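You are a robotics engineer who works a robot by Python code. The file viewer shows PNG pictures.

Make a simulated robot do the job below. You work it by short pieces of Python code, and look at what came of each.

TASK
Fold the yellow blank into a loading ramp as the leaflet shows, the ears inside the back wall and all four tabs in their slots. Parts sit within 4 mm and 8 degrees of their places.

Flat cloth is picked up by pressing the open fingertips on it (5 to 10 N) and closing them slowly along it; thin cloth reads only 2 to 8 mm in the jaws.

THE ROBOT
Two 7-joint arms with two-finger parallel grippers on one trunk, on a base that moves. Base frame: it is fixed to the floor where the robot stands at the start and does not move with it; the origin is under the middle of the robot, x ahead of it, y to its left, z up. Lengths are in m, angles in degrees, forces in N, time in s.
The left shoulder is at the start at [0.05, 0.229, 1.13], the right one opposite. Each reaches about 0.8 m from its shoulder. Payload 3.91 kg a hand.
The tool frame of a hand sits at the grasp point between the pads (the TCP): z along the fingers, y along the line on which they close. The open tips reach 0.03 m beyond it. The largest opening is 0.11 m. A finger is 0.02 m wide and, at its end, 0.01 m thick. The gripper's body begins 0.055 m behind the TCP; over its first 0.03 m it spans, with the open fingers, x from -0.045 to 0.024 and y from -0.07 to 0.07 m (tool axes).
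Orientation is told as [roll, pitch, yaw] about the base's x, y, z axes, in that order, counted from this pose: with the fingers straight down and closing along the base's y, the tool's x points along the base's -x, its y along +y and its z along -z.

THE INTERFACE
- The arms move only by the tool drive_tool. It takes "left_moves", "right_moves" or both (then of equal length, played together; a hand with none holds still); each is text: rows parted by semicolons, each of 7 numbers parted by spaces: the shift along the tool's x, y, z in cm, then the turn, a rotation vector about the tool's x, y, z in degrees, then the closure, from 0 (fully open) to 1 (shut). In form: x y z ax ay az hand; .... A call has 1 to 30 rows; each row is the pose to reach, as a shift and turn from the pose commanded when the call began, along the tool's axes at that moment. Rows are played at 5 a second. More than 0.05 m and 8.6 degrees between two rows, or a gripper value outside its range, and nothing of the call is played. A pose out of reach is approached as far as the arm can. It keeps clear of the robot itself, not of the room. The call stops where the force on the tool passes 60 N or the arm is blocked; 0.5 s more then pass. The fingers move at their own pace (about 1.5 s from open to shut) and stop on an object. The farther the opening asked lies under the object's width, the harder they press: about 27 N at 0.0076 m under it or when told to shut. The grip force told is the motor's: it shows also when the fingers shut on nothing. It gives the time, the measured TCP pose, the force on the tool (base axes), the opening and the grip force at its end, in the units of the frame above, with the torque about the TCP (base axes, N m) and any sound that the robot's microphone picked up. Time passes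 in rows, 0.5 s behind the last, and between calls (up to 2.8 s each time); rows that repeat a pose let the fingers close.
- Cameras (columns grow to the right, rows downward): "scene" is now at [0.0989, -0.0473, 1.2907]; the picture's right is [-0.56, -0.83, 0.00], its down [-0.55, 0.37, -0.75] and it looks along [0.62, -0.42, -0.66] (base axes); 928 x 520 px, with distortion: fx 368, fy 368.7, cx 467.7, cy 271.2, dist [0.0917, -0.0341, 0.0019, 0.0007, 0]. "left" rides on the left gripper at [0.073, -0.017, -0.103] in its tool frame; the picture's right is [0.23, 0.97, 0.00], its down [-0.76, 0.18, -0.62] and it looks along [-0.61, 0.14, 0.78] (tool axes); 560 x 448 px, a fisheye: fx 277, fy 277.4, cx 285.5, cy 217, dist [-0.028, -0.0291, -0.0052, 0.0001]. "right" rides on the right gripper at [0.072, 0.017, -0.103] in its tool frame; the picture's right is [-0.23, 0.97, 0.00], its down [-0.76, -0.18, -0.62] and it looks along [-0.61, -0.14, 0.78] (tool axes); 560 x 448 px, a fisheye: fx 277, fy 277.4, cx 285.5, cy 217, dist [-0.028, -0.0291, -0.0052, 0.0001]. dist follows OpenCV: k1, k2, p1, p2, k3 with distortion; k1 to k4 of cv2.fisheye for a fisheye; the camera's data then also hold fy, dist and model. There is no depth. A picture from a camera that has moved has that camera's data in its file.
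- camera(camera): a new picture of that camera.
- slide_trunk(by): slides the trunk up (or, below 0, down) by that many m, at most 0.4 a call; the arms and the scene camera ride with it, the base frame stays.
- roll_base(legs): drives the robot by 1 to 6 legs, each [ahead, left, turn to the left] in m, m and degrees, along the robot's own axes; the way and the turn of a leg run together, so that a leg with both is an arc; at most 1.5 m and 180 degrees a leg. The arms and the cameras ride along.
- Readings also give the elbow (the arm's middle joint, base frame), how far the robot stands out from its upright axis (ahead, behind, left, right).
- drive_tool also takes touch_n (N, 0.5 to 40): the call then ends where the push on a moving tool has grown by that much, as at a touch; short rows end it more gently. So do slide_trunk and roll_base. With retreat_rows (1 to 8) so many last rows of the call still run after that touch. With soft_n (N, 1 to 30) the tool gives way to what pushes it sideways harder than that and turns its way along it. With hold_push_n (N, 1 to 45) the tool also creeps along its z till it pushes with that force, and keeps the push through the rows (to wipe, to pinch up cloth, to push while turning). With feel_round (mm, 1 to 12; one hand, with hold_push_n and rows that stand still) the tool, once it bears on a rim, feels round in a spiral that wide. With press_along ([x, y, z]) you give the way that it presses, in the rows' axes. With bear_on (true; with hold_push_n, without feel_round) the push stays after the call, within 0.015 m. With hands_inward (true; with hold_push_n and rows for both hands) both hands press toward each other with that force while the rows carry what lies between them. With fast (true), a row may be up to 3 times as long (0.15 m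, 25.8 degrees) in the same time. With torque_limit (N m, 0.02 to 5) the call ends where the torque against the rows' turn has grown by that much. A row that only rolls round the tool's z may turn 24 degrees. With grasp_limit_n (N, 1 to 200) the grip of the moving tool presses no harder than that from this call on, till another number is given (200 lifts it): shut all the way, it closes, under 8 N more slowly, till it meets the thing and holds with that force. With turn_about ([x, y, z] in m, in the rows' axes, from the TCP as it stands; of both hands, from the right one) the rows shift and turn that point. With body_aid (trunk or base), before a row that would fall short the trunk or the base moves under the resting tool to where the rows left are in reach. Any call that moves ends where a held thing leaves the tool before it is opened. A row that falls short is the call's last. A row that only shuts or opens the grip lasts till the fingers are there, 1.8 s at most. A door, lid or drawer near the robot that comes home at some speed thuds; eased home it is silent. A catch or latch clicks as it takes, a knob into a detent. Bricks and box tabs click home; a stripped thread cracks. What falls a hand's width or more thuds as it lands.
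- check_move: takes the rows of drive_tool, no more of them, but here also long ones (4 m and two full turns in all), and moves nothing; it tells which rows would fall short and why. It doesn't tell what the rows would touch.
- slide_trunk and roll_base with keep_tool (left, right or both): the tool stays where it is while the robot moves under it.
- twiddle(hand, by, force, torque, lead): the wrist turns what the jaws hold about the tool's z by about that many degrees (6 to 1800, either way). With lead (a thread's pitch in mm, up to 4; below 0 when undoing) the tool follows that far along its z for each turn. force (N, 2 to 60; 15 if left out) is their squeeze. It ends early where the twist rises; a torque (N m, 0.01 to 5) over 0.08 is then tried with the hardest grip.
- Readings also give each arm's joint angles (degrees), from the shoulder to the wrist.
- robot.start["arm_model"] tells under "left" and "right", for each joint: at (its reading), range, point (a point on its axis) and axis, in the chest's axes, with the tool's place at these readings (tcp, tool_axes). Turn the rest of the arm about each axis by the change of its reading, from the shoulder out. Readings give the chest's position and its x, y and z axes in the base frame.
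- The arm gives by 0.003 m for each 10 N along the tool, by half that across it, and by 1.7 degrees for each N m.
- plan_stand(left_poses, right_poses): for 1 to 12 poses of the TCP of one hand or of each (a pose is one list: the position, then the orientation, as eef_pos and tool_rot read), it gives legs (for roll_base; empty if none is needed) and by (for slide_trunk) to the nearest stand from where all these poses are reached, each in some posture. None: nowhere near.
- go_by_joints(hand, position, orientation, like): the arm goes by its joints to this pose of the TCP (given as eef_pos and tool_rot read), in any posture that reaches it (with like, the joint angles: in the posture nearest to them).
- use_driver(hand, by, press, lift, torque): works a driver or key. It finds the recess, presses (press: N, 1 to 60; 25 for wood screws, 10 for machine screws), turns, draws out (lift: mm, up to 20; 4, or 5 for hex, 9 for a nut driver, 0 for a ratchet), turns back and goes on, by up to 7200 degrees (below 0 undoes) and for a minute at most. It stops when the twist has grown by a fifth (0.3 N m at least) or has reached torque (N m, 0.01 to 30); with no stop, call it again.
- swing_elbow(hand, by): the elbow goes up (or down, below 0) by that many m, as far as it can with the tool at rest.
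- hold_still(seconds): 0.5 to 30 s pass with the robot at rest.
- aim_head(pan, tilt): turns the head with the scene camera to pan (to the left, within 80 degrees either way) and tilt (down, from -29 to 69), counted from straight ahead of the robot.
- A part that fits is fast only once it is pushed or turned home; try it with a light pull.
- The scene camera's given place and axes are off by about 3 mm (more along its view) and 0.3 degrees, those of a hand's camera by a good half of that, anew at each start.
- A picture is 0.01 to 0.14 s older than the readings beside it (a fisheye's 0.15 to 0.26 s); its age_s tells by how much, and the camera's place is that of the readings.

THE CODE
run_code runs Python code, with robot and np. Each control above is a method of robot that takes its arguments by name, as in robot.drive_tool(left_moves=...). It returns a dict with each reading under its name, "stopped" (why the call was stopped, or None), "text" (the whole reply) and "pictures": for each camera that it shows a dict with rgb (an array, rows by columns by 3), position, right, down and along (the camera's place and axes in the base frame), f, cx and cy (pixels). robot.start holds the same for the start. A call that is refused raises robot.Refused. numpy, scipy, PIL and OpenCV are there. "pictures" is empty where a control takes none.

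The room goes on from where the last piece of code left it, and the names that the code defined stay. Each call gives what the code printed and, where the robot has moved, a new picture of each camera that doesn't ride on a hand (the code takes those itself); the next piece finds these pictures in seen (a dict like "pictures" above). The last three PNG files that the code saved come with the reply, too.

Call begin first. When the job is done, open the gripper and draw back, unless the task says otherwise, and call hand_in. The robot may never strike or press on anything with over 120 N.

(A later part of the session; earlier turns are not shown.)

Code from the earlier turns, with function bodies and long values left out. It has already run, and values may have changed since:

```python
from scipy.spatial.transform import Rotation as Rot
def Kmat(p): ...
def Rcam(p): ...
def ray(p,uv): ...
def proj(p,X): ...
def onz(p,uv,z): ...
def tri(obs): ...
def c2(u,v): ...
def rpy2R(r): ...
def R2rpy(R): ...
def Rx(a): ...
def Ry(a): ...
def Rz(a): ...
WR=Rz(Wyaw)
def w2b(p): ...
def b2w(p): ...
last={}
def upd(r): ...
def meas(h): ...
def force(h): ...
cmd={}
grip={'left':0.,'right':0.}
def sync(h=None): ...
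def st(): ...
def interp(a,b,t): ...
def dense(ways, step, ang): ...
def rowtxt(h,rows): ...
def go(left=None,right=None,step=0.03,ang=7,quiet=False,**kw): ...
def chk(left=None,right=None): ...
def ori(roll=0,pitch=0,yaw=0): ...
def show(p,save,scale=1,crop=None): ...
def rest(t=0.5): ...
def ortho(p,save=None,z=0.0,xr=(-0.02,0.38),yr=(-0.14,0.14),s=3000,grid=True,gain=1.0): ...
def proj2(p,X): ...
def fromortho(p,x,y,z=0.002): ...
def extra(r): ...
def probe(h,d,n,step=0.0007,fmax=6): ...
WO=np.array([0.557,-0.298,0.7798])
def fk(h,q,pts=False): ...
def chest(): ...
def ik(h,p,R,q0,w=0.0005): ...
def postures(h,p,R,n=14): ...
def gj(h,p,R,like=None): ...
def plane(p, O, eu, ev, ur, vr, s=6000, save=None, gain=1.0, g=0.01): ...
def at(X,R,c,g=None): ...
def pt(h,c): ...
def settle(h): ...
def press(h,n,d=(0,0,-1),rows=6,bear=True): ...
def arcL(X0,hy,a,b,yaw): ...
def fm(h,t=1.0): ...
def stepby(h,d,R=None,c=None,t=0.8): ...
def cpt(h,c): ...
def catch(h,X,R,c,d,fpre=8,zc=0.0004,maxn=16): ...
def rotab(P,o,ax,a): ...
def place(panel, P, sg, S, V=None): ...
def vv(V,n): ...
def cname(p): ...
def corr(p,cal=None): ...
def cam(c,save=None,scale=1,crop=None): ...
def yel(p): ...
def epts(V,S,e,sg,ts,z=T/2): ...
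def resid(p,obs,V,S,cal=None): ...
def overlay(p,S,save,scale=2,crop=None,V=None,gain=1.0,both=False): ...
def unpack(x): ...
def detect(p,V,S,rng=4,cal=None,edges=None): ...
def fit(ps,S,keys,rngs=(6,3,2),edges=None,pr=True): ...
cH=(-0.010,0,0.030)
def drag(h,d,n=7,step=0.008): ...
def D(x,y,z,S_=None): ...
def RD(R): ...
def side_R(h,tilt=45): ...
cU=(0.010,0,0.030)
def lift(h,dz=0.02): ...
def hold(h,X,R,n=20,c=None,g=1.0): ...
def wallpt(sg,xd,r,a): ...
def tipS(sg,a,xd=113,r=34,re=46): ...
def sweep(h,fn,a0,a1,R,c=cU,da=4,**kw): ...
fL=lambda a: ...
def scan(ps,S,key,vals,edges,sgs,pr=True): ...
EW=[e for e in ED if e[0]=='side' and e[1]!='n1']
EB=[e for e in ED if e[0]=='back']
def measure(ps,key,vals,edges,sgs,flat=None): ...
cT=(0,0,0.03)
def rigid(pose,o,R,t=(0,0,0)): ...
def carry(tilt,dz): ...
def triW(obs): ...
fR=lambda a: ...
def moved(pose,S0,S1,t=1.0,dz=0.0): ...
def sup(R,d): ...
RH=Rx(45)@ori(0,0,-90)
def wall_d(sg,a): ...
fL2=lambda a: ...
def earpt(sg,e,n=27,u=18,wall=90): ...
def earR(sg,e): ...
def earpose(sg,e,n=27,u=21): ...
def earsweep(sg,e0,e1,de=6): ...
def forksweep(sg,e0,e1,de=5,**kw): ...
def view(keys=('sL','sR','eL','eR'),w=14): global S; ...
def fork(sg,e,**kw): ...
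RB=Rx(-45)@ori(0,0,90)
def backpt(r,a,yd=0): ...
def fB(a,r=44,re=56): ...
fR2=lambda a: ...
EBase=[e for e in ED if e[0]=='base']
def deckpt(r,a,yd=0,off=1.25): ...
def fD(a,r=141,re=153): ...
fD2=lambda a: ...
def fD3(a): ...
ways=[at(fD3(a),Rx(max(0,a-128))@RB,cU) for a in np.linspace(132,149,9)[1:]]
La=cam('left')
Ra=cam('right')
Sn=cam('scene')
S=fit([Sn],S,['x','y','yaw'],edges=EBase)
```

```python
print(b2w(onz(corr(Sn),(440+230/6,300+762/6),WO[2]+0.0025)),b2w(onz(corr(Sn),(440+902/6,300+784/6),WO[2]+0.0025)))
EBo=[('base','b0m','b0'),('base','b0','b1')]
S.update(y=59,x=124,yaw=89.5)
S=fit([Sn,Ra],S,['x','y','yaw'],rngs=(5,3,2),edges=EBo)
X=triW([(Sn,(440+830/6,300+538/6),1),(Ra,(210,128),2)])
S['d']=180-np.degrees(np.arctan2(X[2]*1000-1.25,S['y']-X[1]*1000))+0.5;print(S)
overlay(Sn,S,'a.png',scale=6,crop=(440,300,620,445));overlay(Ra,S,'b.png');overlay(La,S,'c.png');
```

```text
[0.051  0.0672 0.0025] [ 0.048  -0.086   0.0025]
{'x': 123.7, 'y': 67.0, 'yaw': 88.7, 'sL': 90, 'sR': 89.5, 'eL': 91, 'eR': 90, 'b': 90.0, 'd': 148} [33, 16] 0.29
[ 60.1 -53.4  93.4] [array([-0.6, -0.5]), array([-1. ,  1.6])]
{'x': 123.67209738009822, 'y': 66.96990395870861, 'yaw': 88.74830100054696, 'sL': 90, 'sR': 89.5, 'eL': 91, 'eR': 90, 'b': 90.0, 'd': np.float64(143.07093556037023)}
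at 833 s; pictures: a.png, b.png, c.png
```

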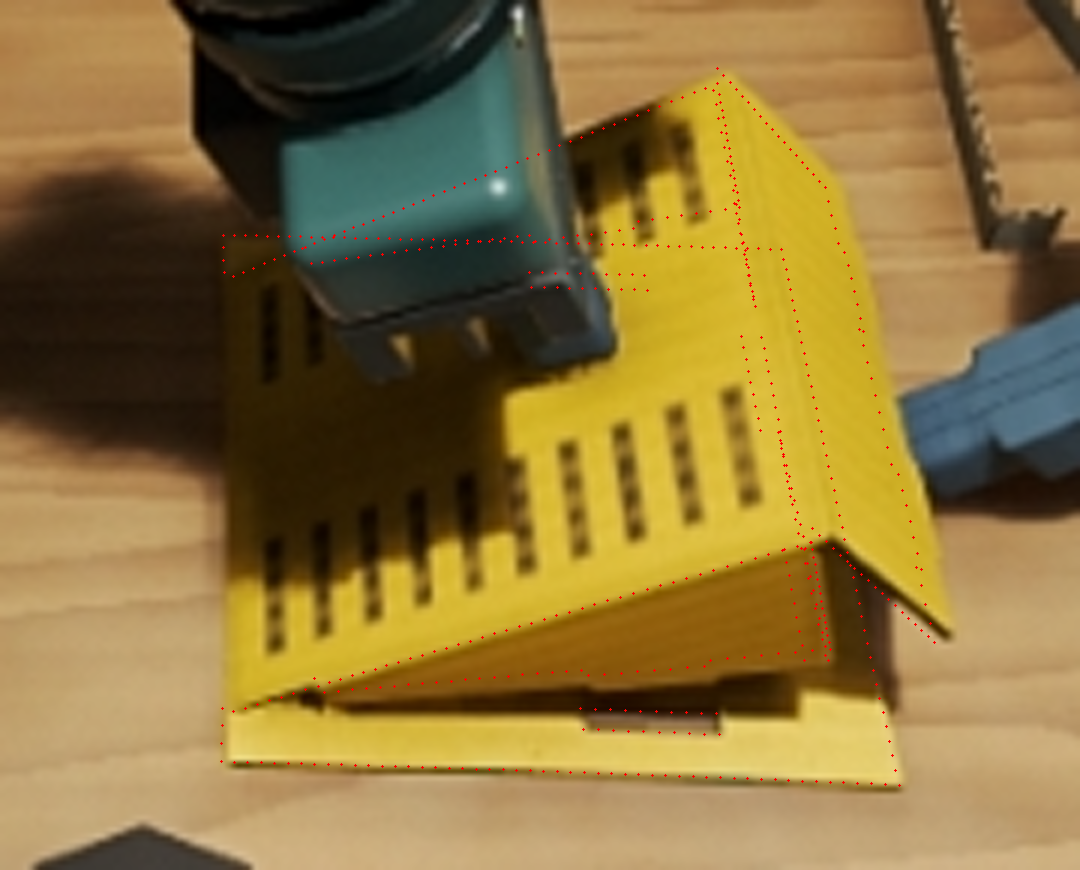

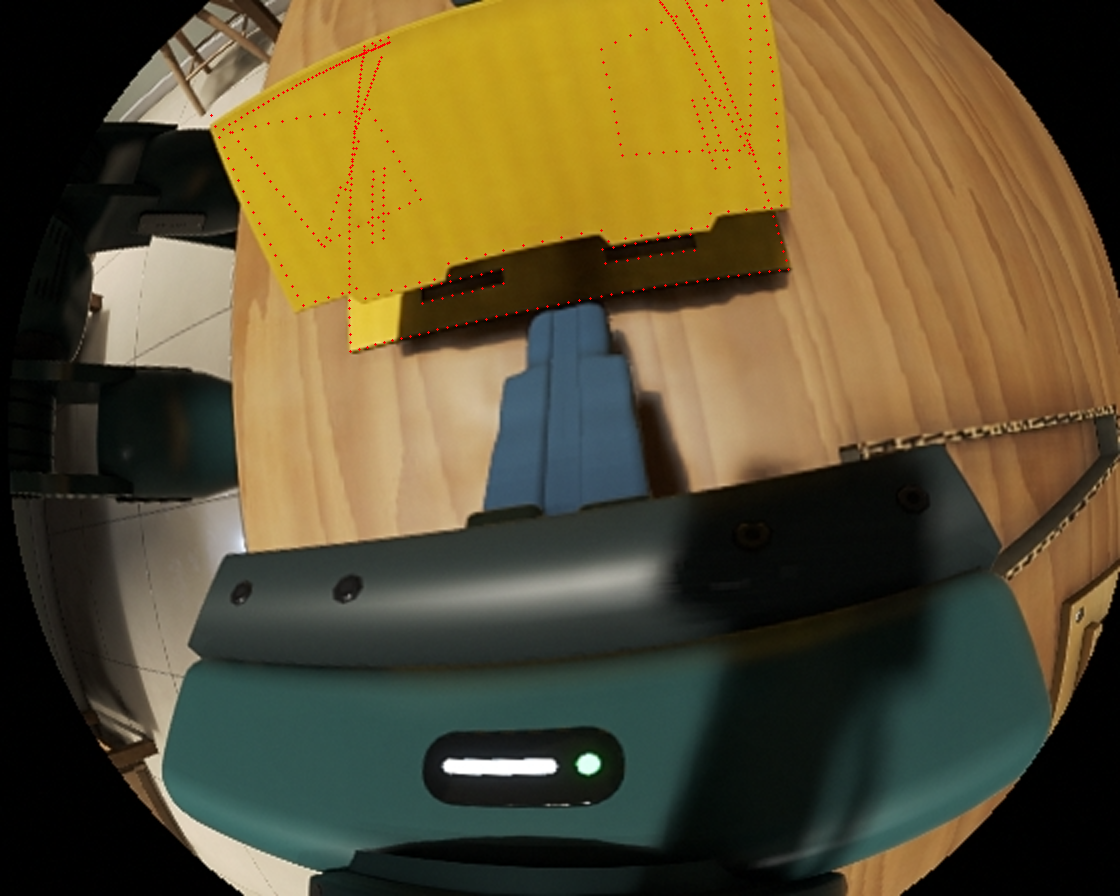

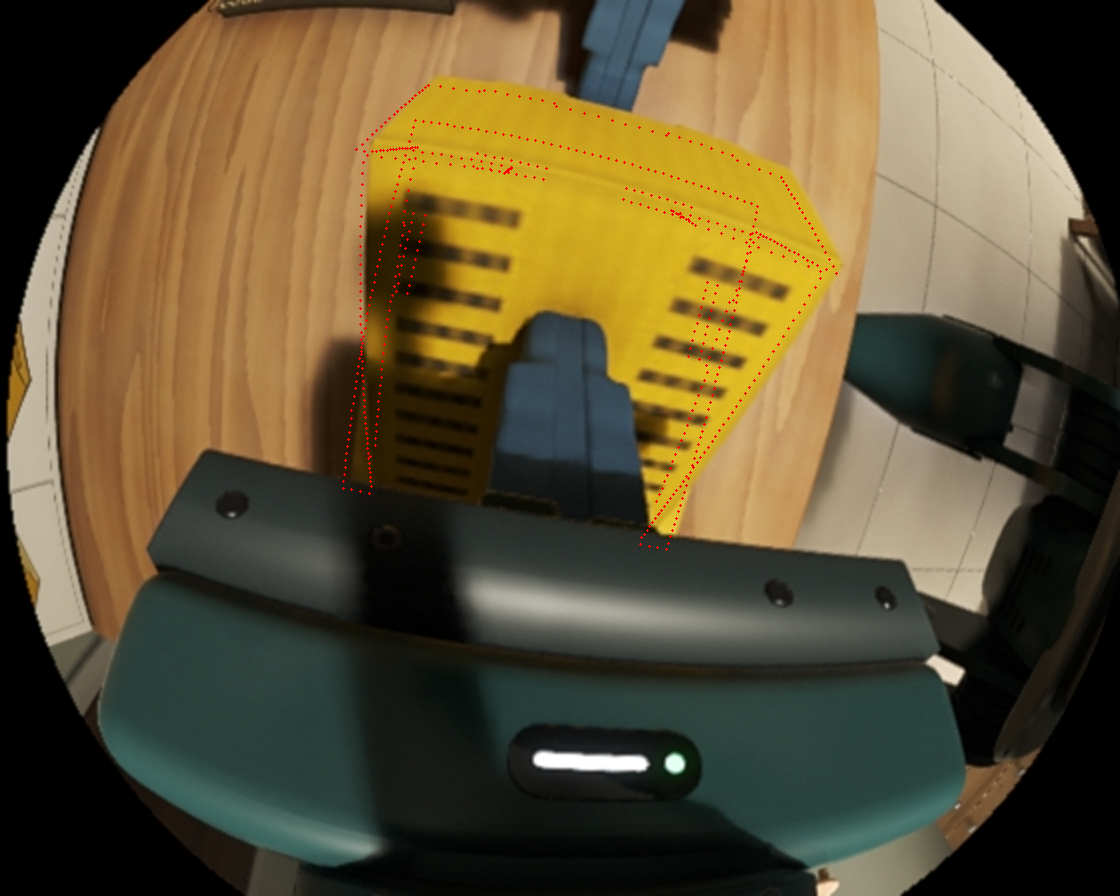

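```python
go(right=at([0.065,-0.125,0.03],RH,cH),quiet=True)
Ax=Rz(S['yaw'])@np.array([0,-1.,0])
def about(pose,deg,S_=None):
    s=S_ or S;ax=Rz(s['yaw'])@np.array([0,-1.,0])
    return rigid(pose,D(0,0,1.25,s),Rot.from_rotvec(ax*np.radians(deg)).as_matrix())
P0=cmd['left']
go(left=[about(P0,a) for a in np.linspace(0,9,7)[1:]]);rest(30)
La=cam('left');Ra=cam('right');Sn=cam('scene');S=fit([Sn,Ra],S,['x','y','yaw'],rngs=(5,3,2),edges=EBo);S['d']=152
overlay(Sn,S,'a.png',scale=6,crop=(440,300,620,445));overlay(Ra,None,'b.png',scale=4,crop=(180,0,460,200),gain=1.4);
```

```text
left p [121.5 -16.7  82.6] rpy [ 0.  14.8 89.8] F [-0.5  0.2  0.8] w 0.0 gf 21.5 cmd-meas [-0.1  1.7  0.8]
right p [  64.2 -137.8   56.7] rpy [  0.   45.1 -89.6] F [-0.5  0.3 -0.4] w 0.0 gf 20.9 cmd-meas [ 0.8 -1.3  1.6]
{'x': 122.0, 'y': 60.3, 'yaw': 88.4, 'sL': 90, 'sR': 89.5, 'eL': 91, 'eR': 90, 'b': 90.0, 'd': np.float64(143.1)} [59, 56] 0.92
at 866 s; pictures: scene, a.png, b.png
```

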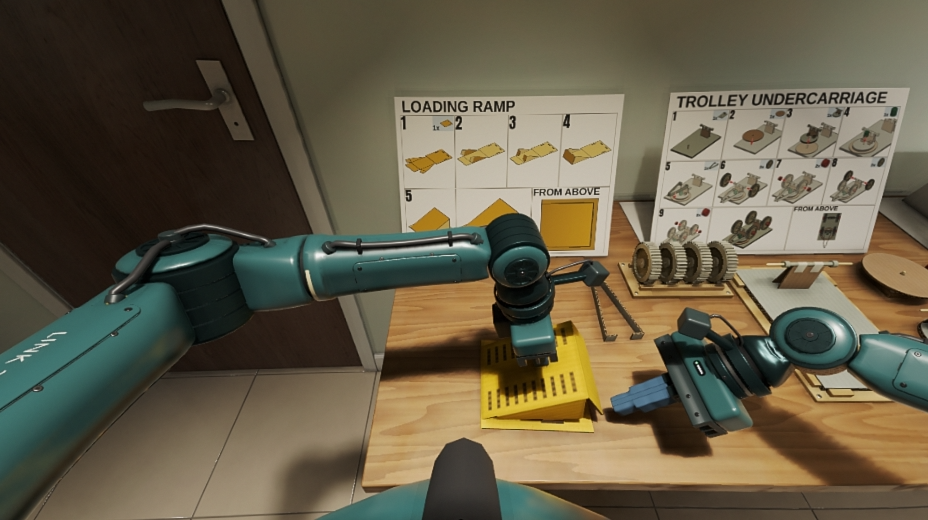

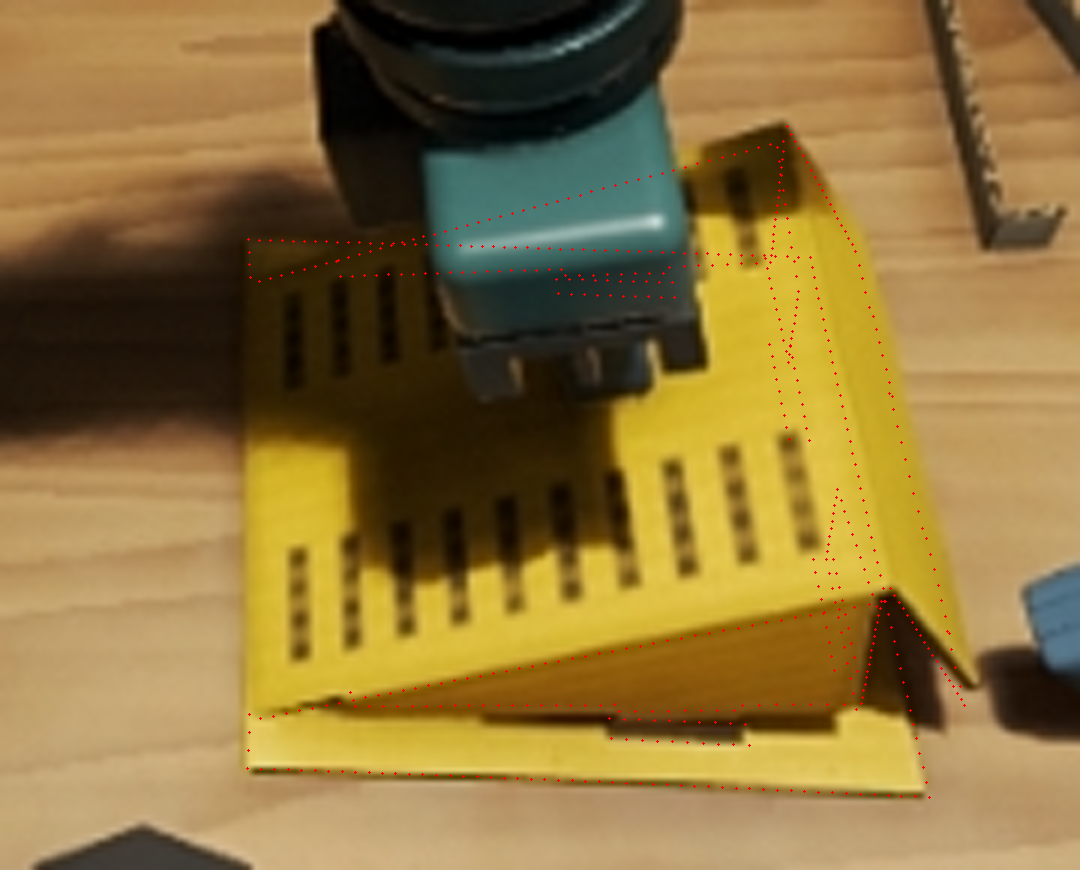

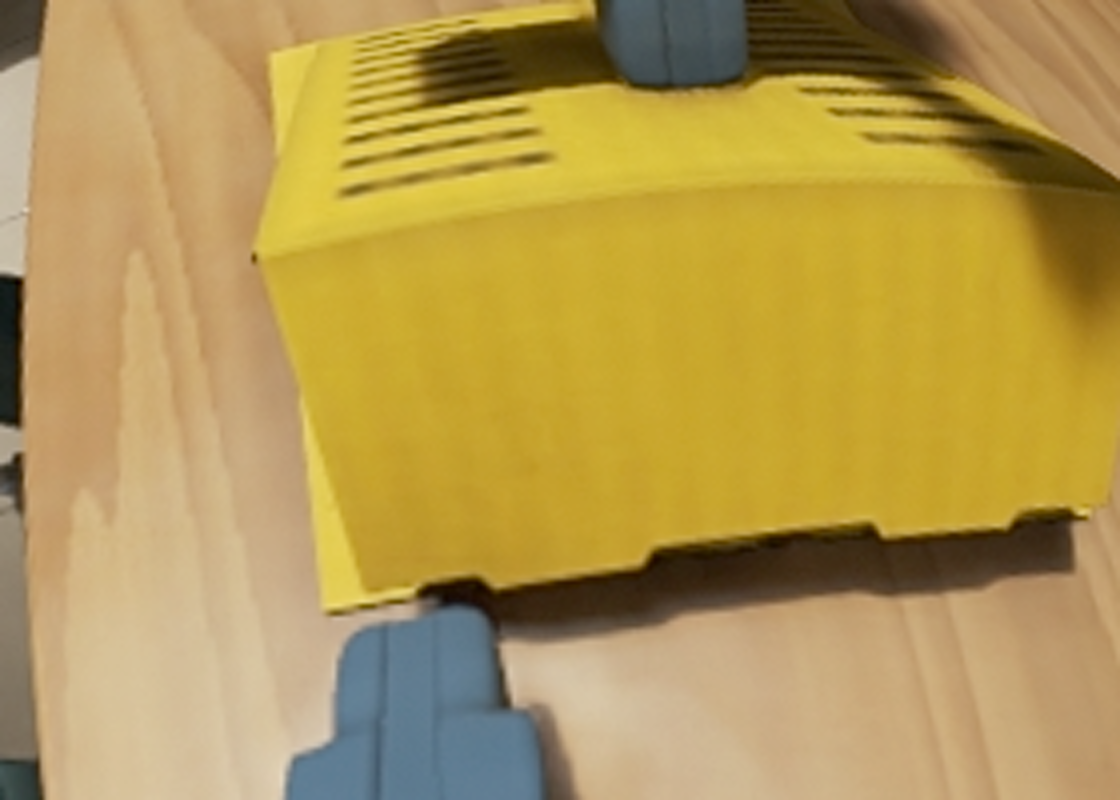

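```python
go(right=at([0.10,-0.16,0.04],RH,cH),quiet=True)
P0=cmd['left']
go(left=[about(P0,-a) for a in np.linspace(0,30,13)[1:]],quiet=True)
p,R=cmd['left'];go(left=(p+[0,0.05,0.04],),quiet=True)
def two(tau,hover=0.0,sA=2.0,g=0.0,yd=0):
    R=Rz(S['yaw']-90)@ori(-tau,0,0);t=np.radians(tau)
    s=sA+60;off=1.25+hover
    X=D(-s*np.cos(t)+off*np.sin(t),yd,1.25+s*np.sin(t)+off*np.cos(t))
    return at(X,R,cT,g)
go(left=[(cmd['left'][0]+[0,0.03,0],ori(-45,0,45),0.5),two(48,45)],quiet=True);settle('left')
La=cam('left');Ra=cam('right');Sn=cam('scene');S=fit([Sn,La],S,['x','y','yaw'],rngs=(5,3,2),edges=EBo);fit([La],S,['x','y','yaw'],edges=EBase)
S['d']=scan([Sn,Ra],S,'d',np.arange(115,150,.5),EB+EW,[1])
overlay(Sn,S,'a.png',scale=6,crop=(440,290,620,445));overlay(La,S,'b.png');
```

```text
{'x': 122.1, 'y': 55.5, 'yaw': 88.5, 'sL': 90, 'sR': 89.5, 'eL': 91, 'eR': 90, 'b': 90.0, 'd': 152} [32, 56] 0.65
{'x': 122.0, 'y': 57.4, 'yaw': 88.6, 'sL': 90, 'sR': 89.5, 'eL': 91, 'eR': 90, 'b': 90.0, 'd': 152} [80] 0.69
d each [130.5, 127.5] all 127.5
at 875 s; pictures: scene, a.png, b.png
```

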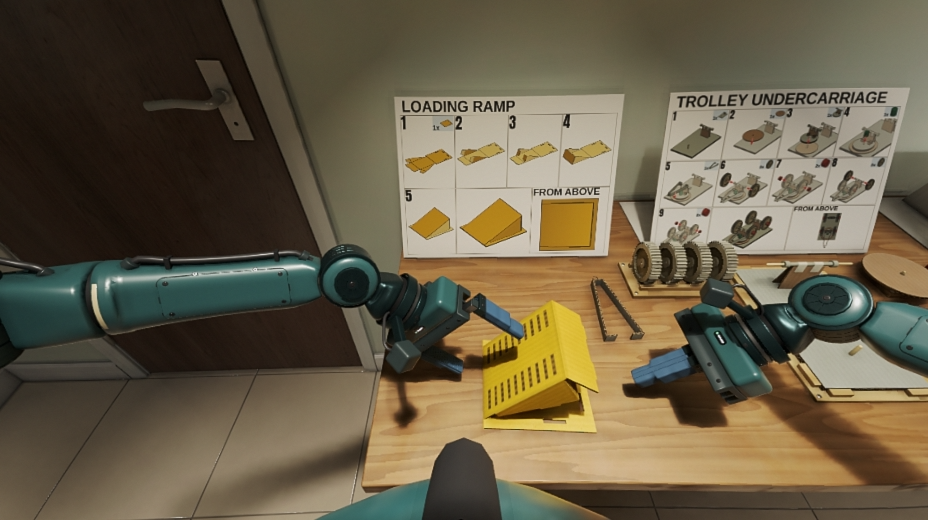

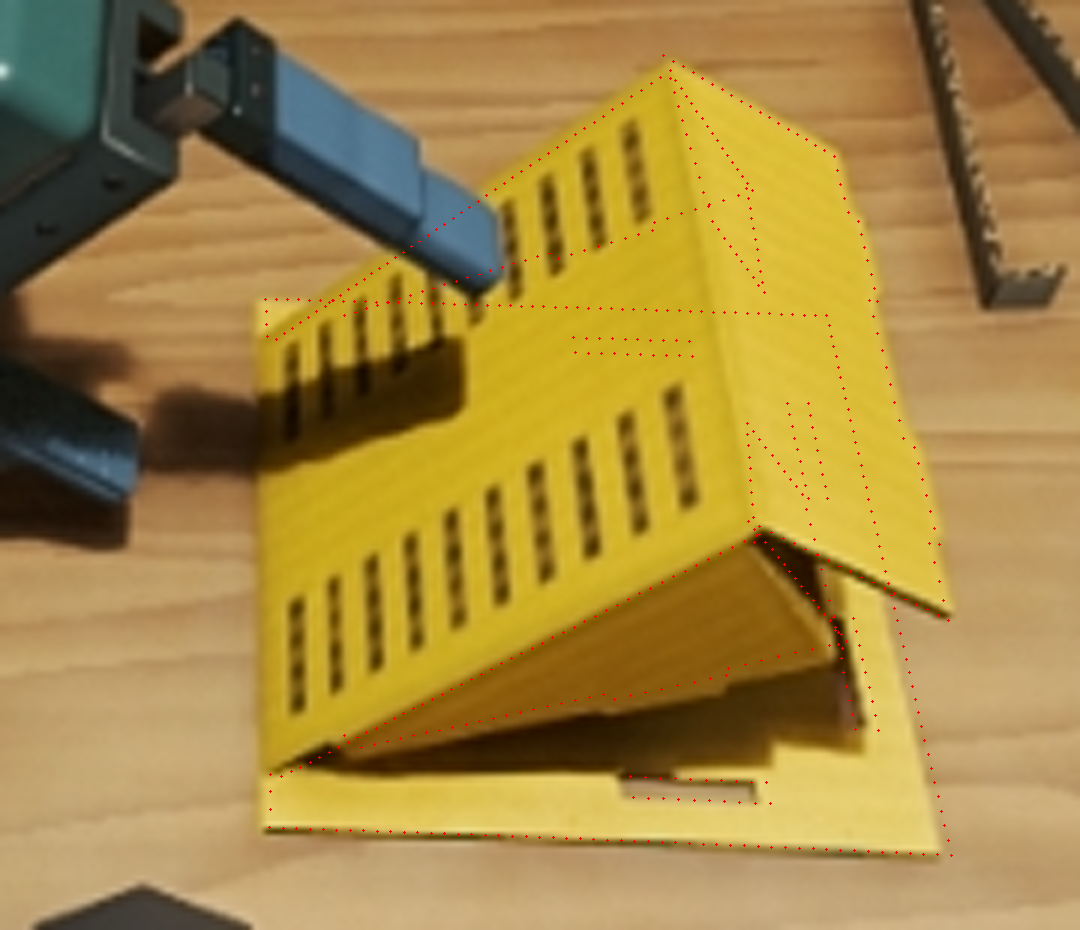

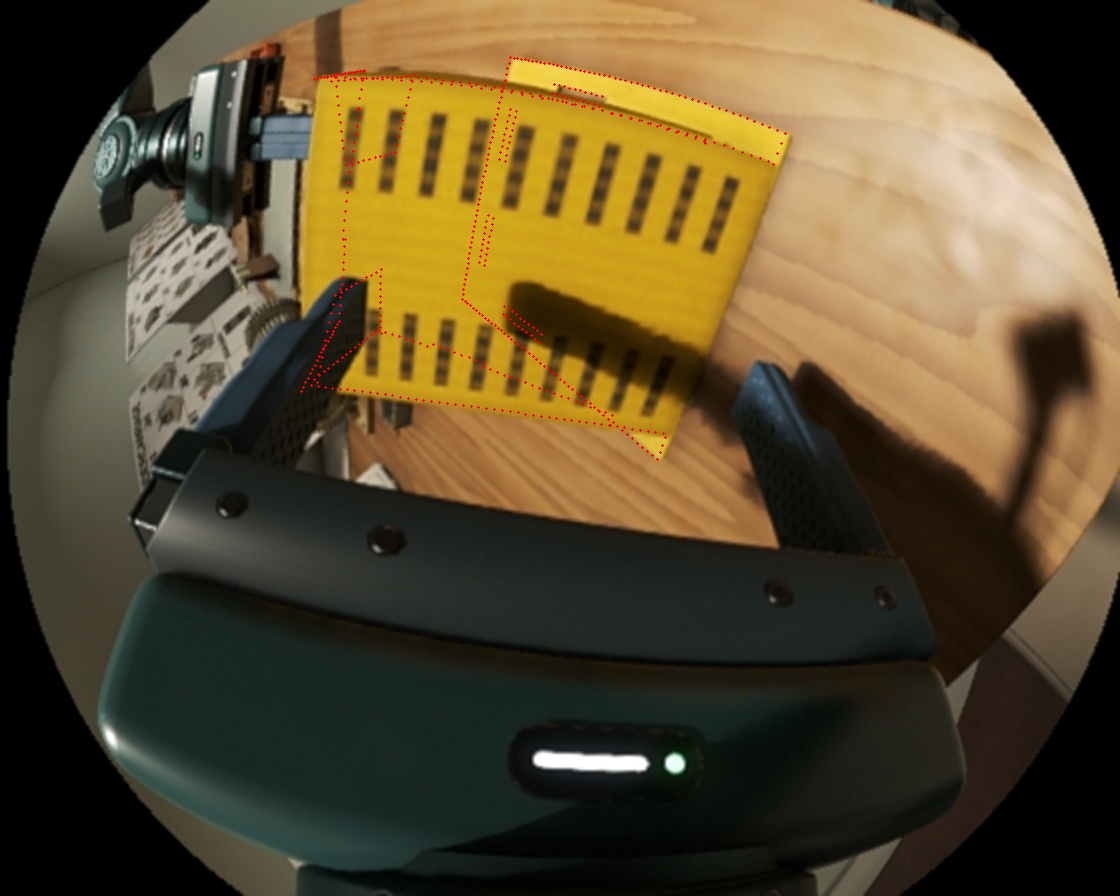

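```python
S.update(x=122,y=58,yaw=88.6)
go(left=[two(53,20),two(53,5)]+[two(t,5) for t in np.linspace(53,37,9)[1:]],step=0.008);rest()
La=cam('left');Sn=cam('scene');fit([Sn],S,['x','y','yaw'],edges=EBo);S=fit([La],S,['x','y','yaw'],edges=EBo+[('base','b1','n0')]);S['d']=141
overlay(La,S,'b.png');print(pt('left',(0,0.06,0.03)))
```

```text
left p [120.7  32.3  67.6] rpy [-36.8   0.2  -1.2] F [-0.6 -0.4 -0.1] w 0.1098 gf 0.0 cmd-meas [ 0.6 -2.  -0.1]
right p [  99.3 -173.9   67. ] rpy [ -0.   45.1 -89.8] F [-0.2 -0.5  0.1] w 0.0 gf 21.3 cmd-meas [ 0.7 -0.2  1.3]
{'x': 122.1, 'y': 55.1, 'yaw': 88.9, 'sL': 90, 'sR': 89.5, 'eL': 91, 'eR': 90, 'b': 90.0, 'd': 127.5} [37] 0.53
{'x': 122.5, 'y': 51.9, 'yaw': 88.6, 'sL': 90, 'sR': 89.5, 'eL': 91, 'eR': 90, 'b': 90.0, 'd': 127.5} [44] 0.15
[0.1212 0.0624 0.0077]
at 879 s; pictures: scene, b.png
```

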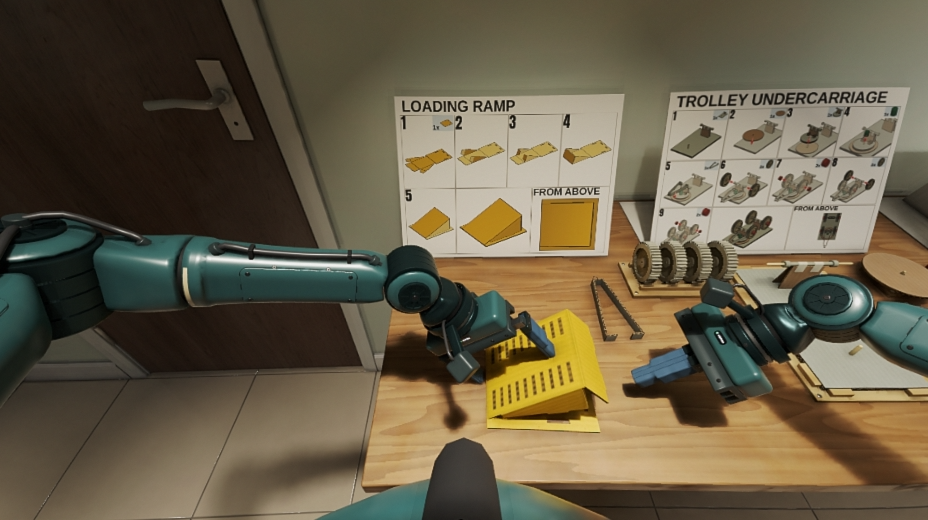

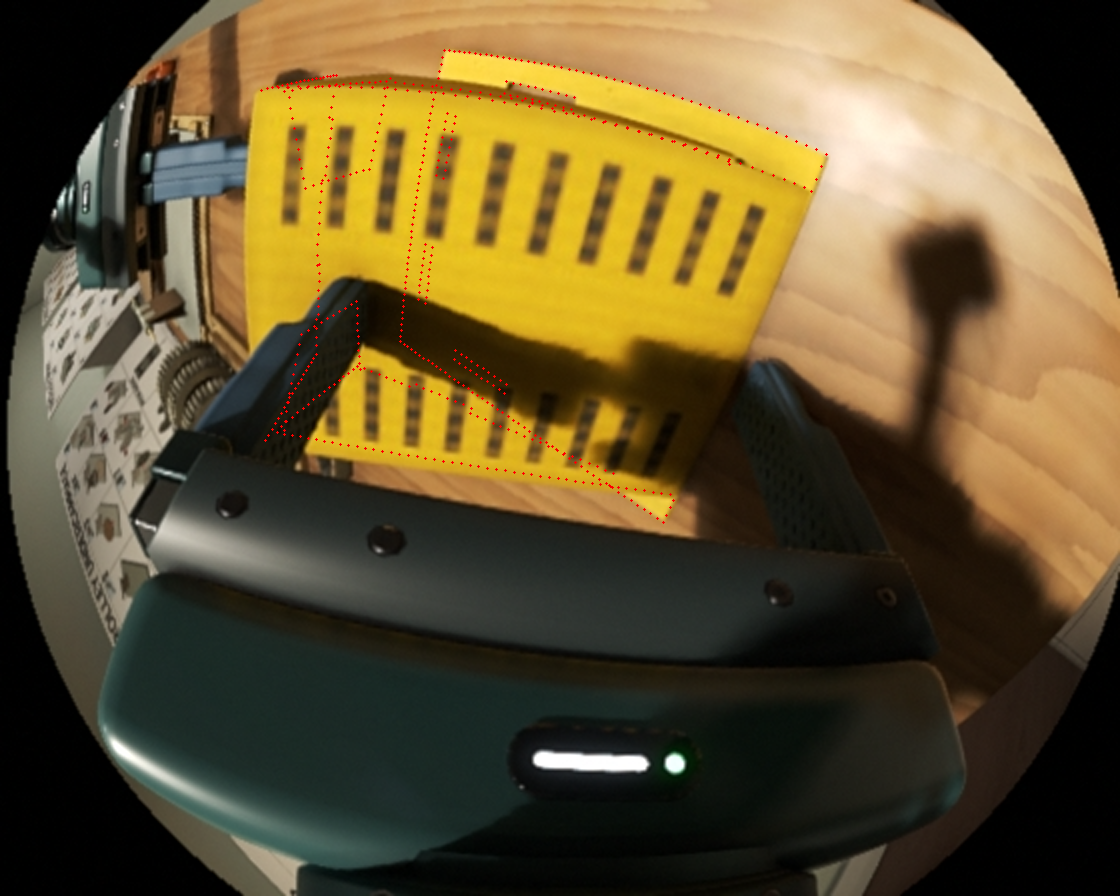

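```python
settle('left')
p,R=cmd['left'];wd=0.102;g2=1-wd/0.11
go(left=[(p-R[:,1]*0.002,R,g2/2),(p-R[:,1]*0.004,R,g2),(None,),(None,)],quiet=True)
cA=(0,wd/2+0.005,0.03);cB=(0,-wd/2-0.005,0.03)
P0=cmd['left'];B=cpt('left',cB);ax=P0[1][:,0]
go(left=[rigid(P0,B,Rot.from_rotvec(ax*np.radians(a)).as_matrix()) for a in np.linspace(0,6.5,14)[1:]],touch_n=2.5)
print(pt('left',cA),last['left_wrist_torque']);rest()
La=cam('left');Sn=cam('scene');fit([Sn],S,['x','y','yaw'],edges=EBo);S=fit([La],S,['x','y','yaw'],edges=EBo+[('base','b1','n0')]);overlay(La,S,'b.png');
```

```text
left p [121.   27.8  63.9] rpy [-43.3   0.1  -1.6] F [-0.3 -0.5  1.5] w 0.1018 gf 0.1 cmd-meas [-0.4 -0.2 -0.9]
right p [  99.3 -173.8   67. ] rpy [ -0.   45.1 -89.8] F [-0.7  0.8 -0.3] w 0.0 gf 21.4 cmd-meas [ 0.7 -0.3  1.3]
[0.1214 0.048  0.0037] [-0.02, -0.02, -0.02]
{'x': 121.4, 'y': 47.1, 'yaw': 88.8, 'sL': 90, 'sR': 89.5, 'eL': 91, 'eR': 90, 'b': 90.0, 'd': 141} [34] 0.51
{'x': 120.7, 'y': 45.3, 'yaw': 88.4, 'sL': 90, 'sR': 89.5, 'eL': 91, 'eR': 90, 'b': 90.0, 'd': 141} [60] 0.19
at 884 s; pictures: scene, b.png
```

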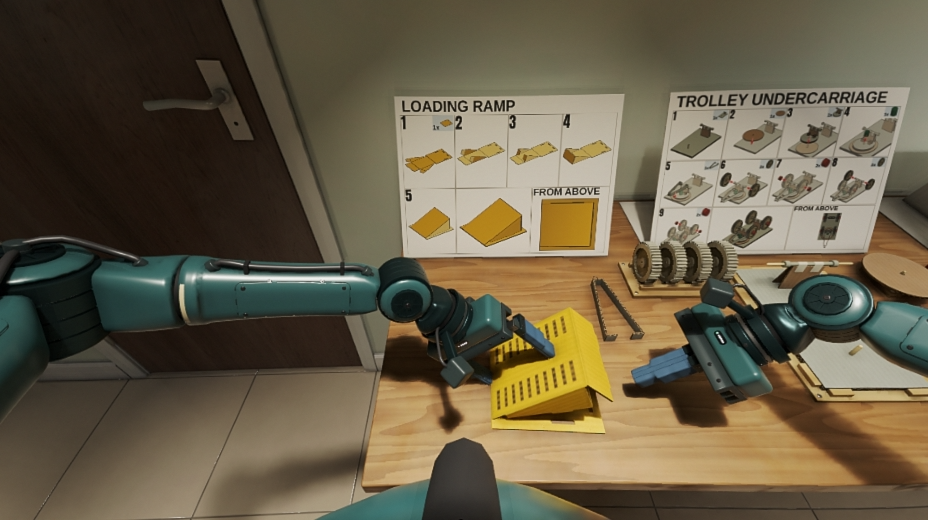

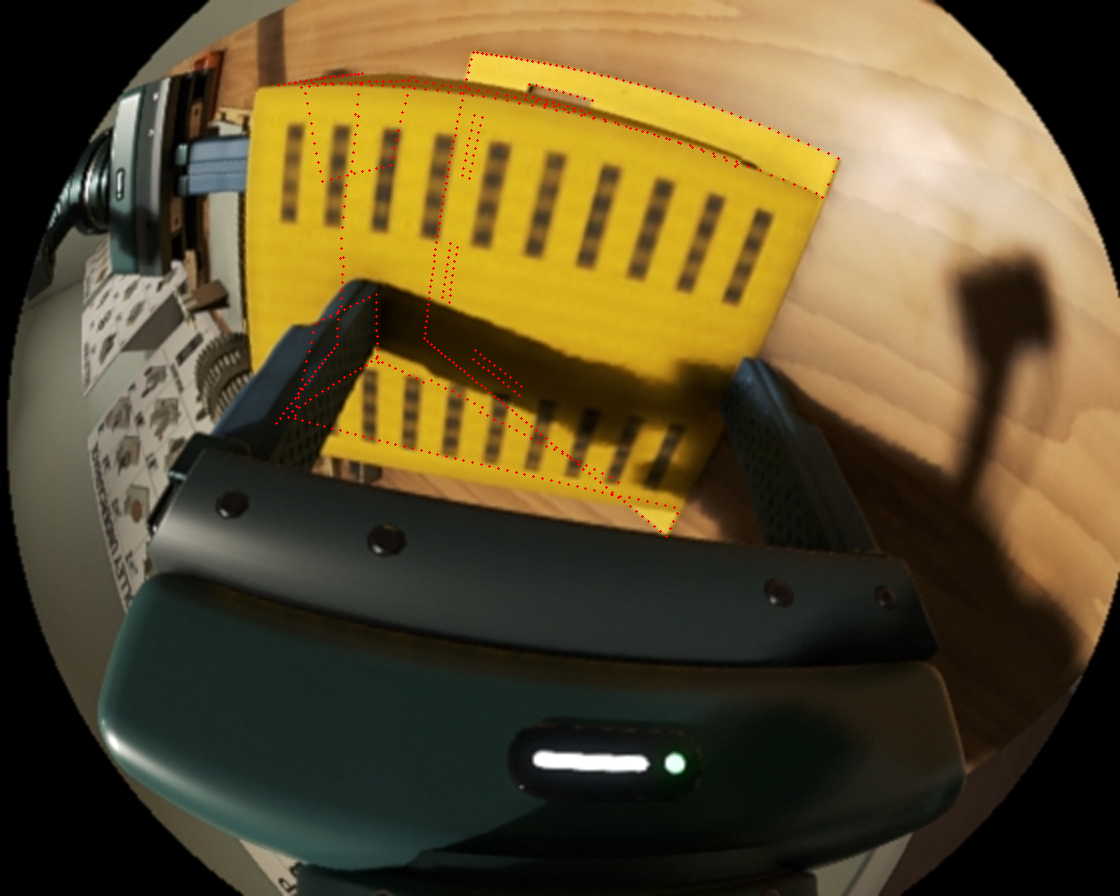

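```python
p,R=cmd['left'];wd=0.095;g0=grip['left'];g2=1-wd/0.11
go(left=[(p-R[:,1]*0.002+[0,0,0.0005],R,(g0+g2)/2),(p-R[:,1]*0.0035+[0,0,0.001],R,g2),(None,),(None,)],quiet=True)
cA=(0,wd/2+0.005,0.03);cB=(0,-wd/2-0.005,0.03);print(pt('left',cA))
go(left=(cmd['left'][0]+[0,0,-0.010],),step=0.001,touch_n=3,quiet=True)
press('left',7,bear=False);st()
print(pt('left',cA),np.array(last['left_wrist_torque'])@WR)
La=cam('left');Sn=cam('scene');fit([Sn],S,['x','y','yaw'],edges=EBo);S=fit([La],S,['x','y','yaw'],edges=EBo+[('base','b1','n0')]);overlay(La,S,'b.png');
```

```text
[0.1205 0.0421 0.0094]
>> ["stopped in row 8 (left hand): the force on the tool changed by as much as was asked; the commanded pose now lies on the row's line, as far along as the tool got"]
STOPPED stopped in row 8 (left hand): the force on the tool changed by as much as was asked; the commanded pose now lies on the row's line, as far along as the tool got
left p [119.1  24.3  62.7] rpy [-43.    0.   -1.6] F [0.  1.2 6.5] w 0.0942 gf 0.1 cmd-meas [0. 0. 0.]
right p [  98.8 -172.    66.3] rpy [  0.1  45.1 -89.8] F [-0.5 -0.2 -0.3] w 0.0 gf 21.7 cmd-meas [ 1.2 -2.2  2. ]
[0.1196 0.0422 0.005 ] [0.1681 0.0323 0.    ]
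{'x': 121.4, 'y': 45.0, 'yaw': 88.7, 'sL': 90, 'sR': 89.5, 'eL': 91, 'eR': 90, 'b': 90.0, 'd': 141} [37] 0.54
{'x': 120.5, 'y': 41.2, 'yaw': 88.5, 'sL': 90, 'sR': 89.5, 'eL': 91, 'eR': 90, 'b': 90.0, 'd': 141} [62] 0.27
at 888 s; pictures: scene, b.png
```

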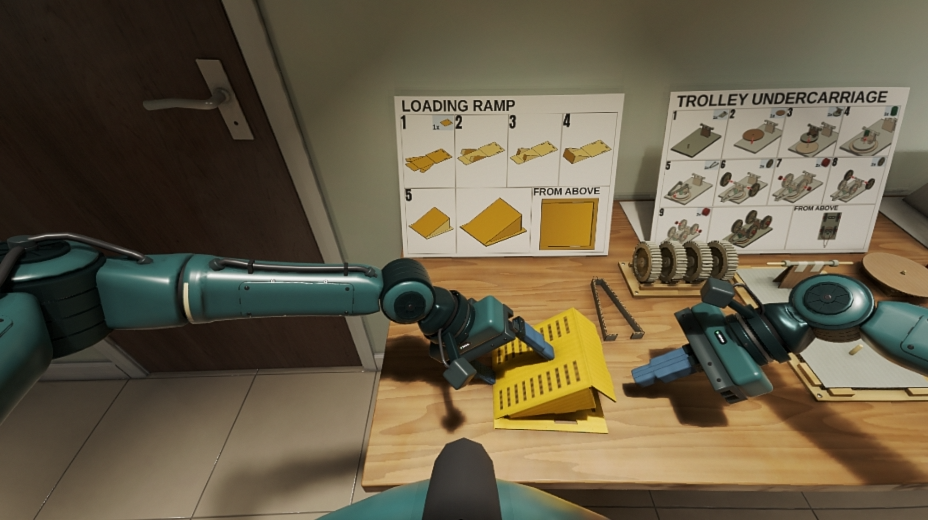

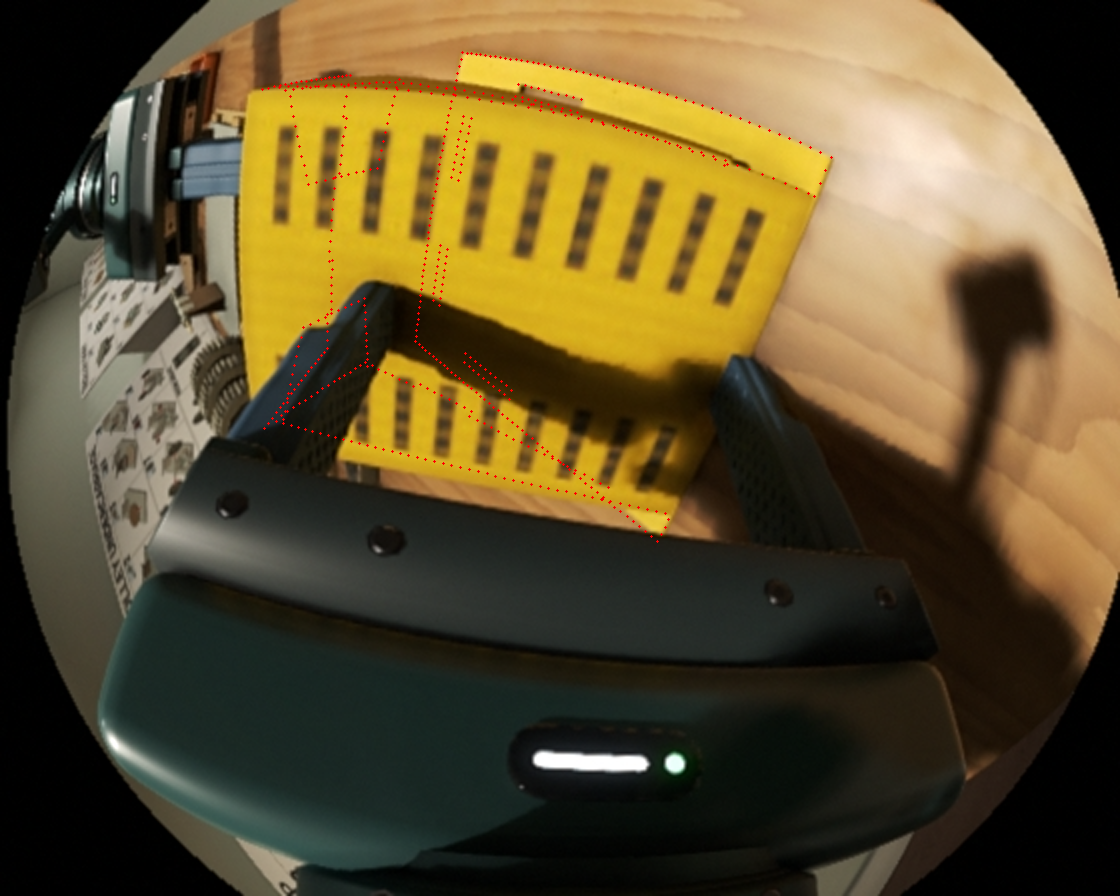

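```python
def rollL(deg,n=None,piv=None,**kw):
    P0=cmd['left'];ax=Rz(S['yaw']-90)@np.array([1.,0,0]);piv=PIV if piv is None else piv
    n=n or max(1,int(np.ceil(abs(deg)/1.5)))
    return [rigid(P0,piv,Rot.from_rotvec(ax*np.radians(a)).as_matrix()) for a in np.linspace(0,deg,n+1)[1:]]
PIV=np.array([0.120,0.0440,0.0030])
a=cmd['left'][1].T@np.array([0,0,-1.])
go(left=rollL(16)+[(None,)]*3,hold_push_n=7,press_along=[float(x) for x in a],quiet=True);sync('left');rest();st()
print(pt('left',cA),pt('left',cB),np.array(last['left_wrist_torque'])@WR)
La=cam('left');Sn=cam('scene');fit([Sn],S,['x','y','yaw'],edges=EBo);S=fit([La],S,['x','y','yaw'],edges=EBo+[('base','b1','n0')]);S['d']=153
overlay(La,S,'b.png');overlay(La,None,'a.png',scale=8,crop=(150,0,330,100),gain=1.2);overlay(Sn,S,'c.png',scale=6,crop=(460,300,640,445));
```

```text
left p [120.    8.4  54.1] rpy [-27.2   0.   -1.5] F [-1.8  1.3  8.3] w 0.0947 gf 0.1 cmd-meas [-0.   0.1  0. ]
right p [  98.8 -172.    66.5] rpy [  0.1  45.1 -89.8] F [-0.5  0.3 -0.8] w 0.0 gf 21.2 cmd-meas [ 1.2 -2.2  1.8]
[0.1208 0.0413 0.0034] [ 0.1184 -0.052   0.0514] [0.2885 0.0496 0.02  ]
{'x': 121.9, 'y': 42.7, 'yaw': 88.4, 'sL': 90, 'sR': 89.5, 'eL': 91, 'eR': 90, 'b': 90.0, 'd': 141} [49] 0.33
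{'x': 121.3, 'y': 41.7, 'yaw': 88.6, 'sL': 90, 'sR': 89.5, 'eL': 91, 'eR': 90, 'b': 90.0, 'd': 141} [37] 0.44
at 891 s; pictures: scene, b.png, a.png, c.png
```

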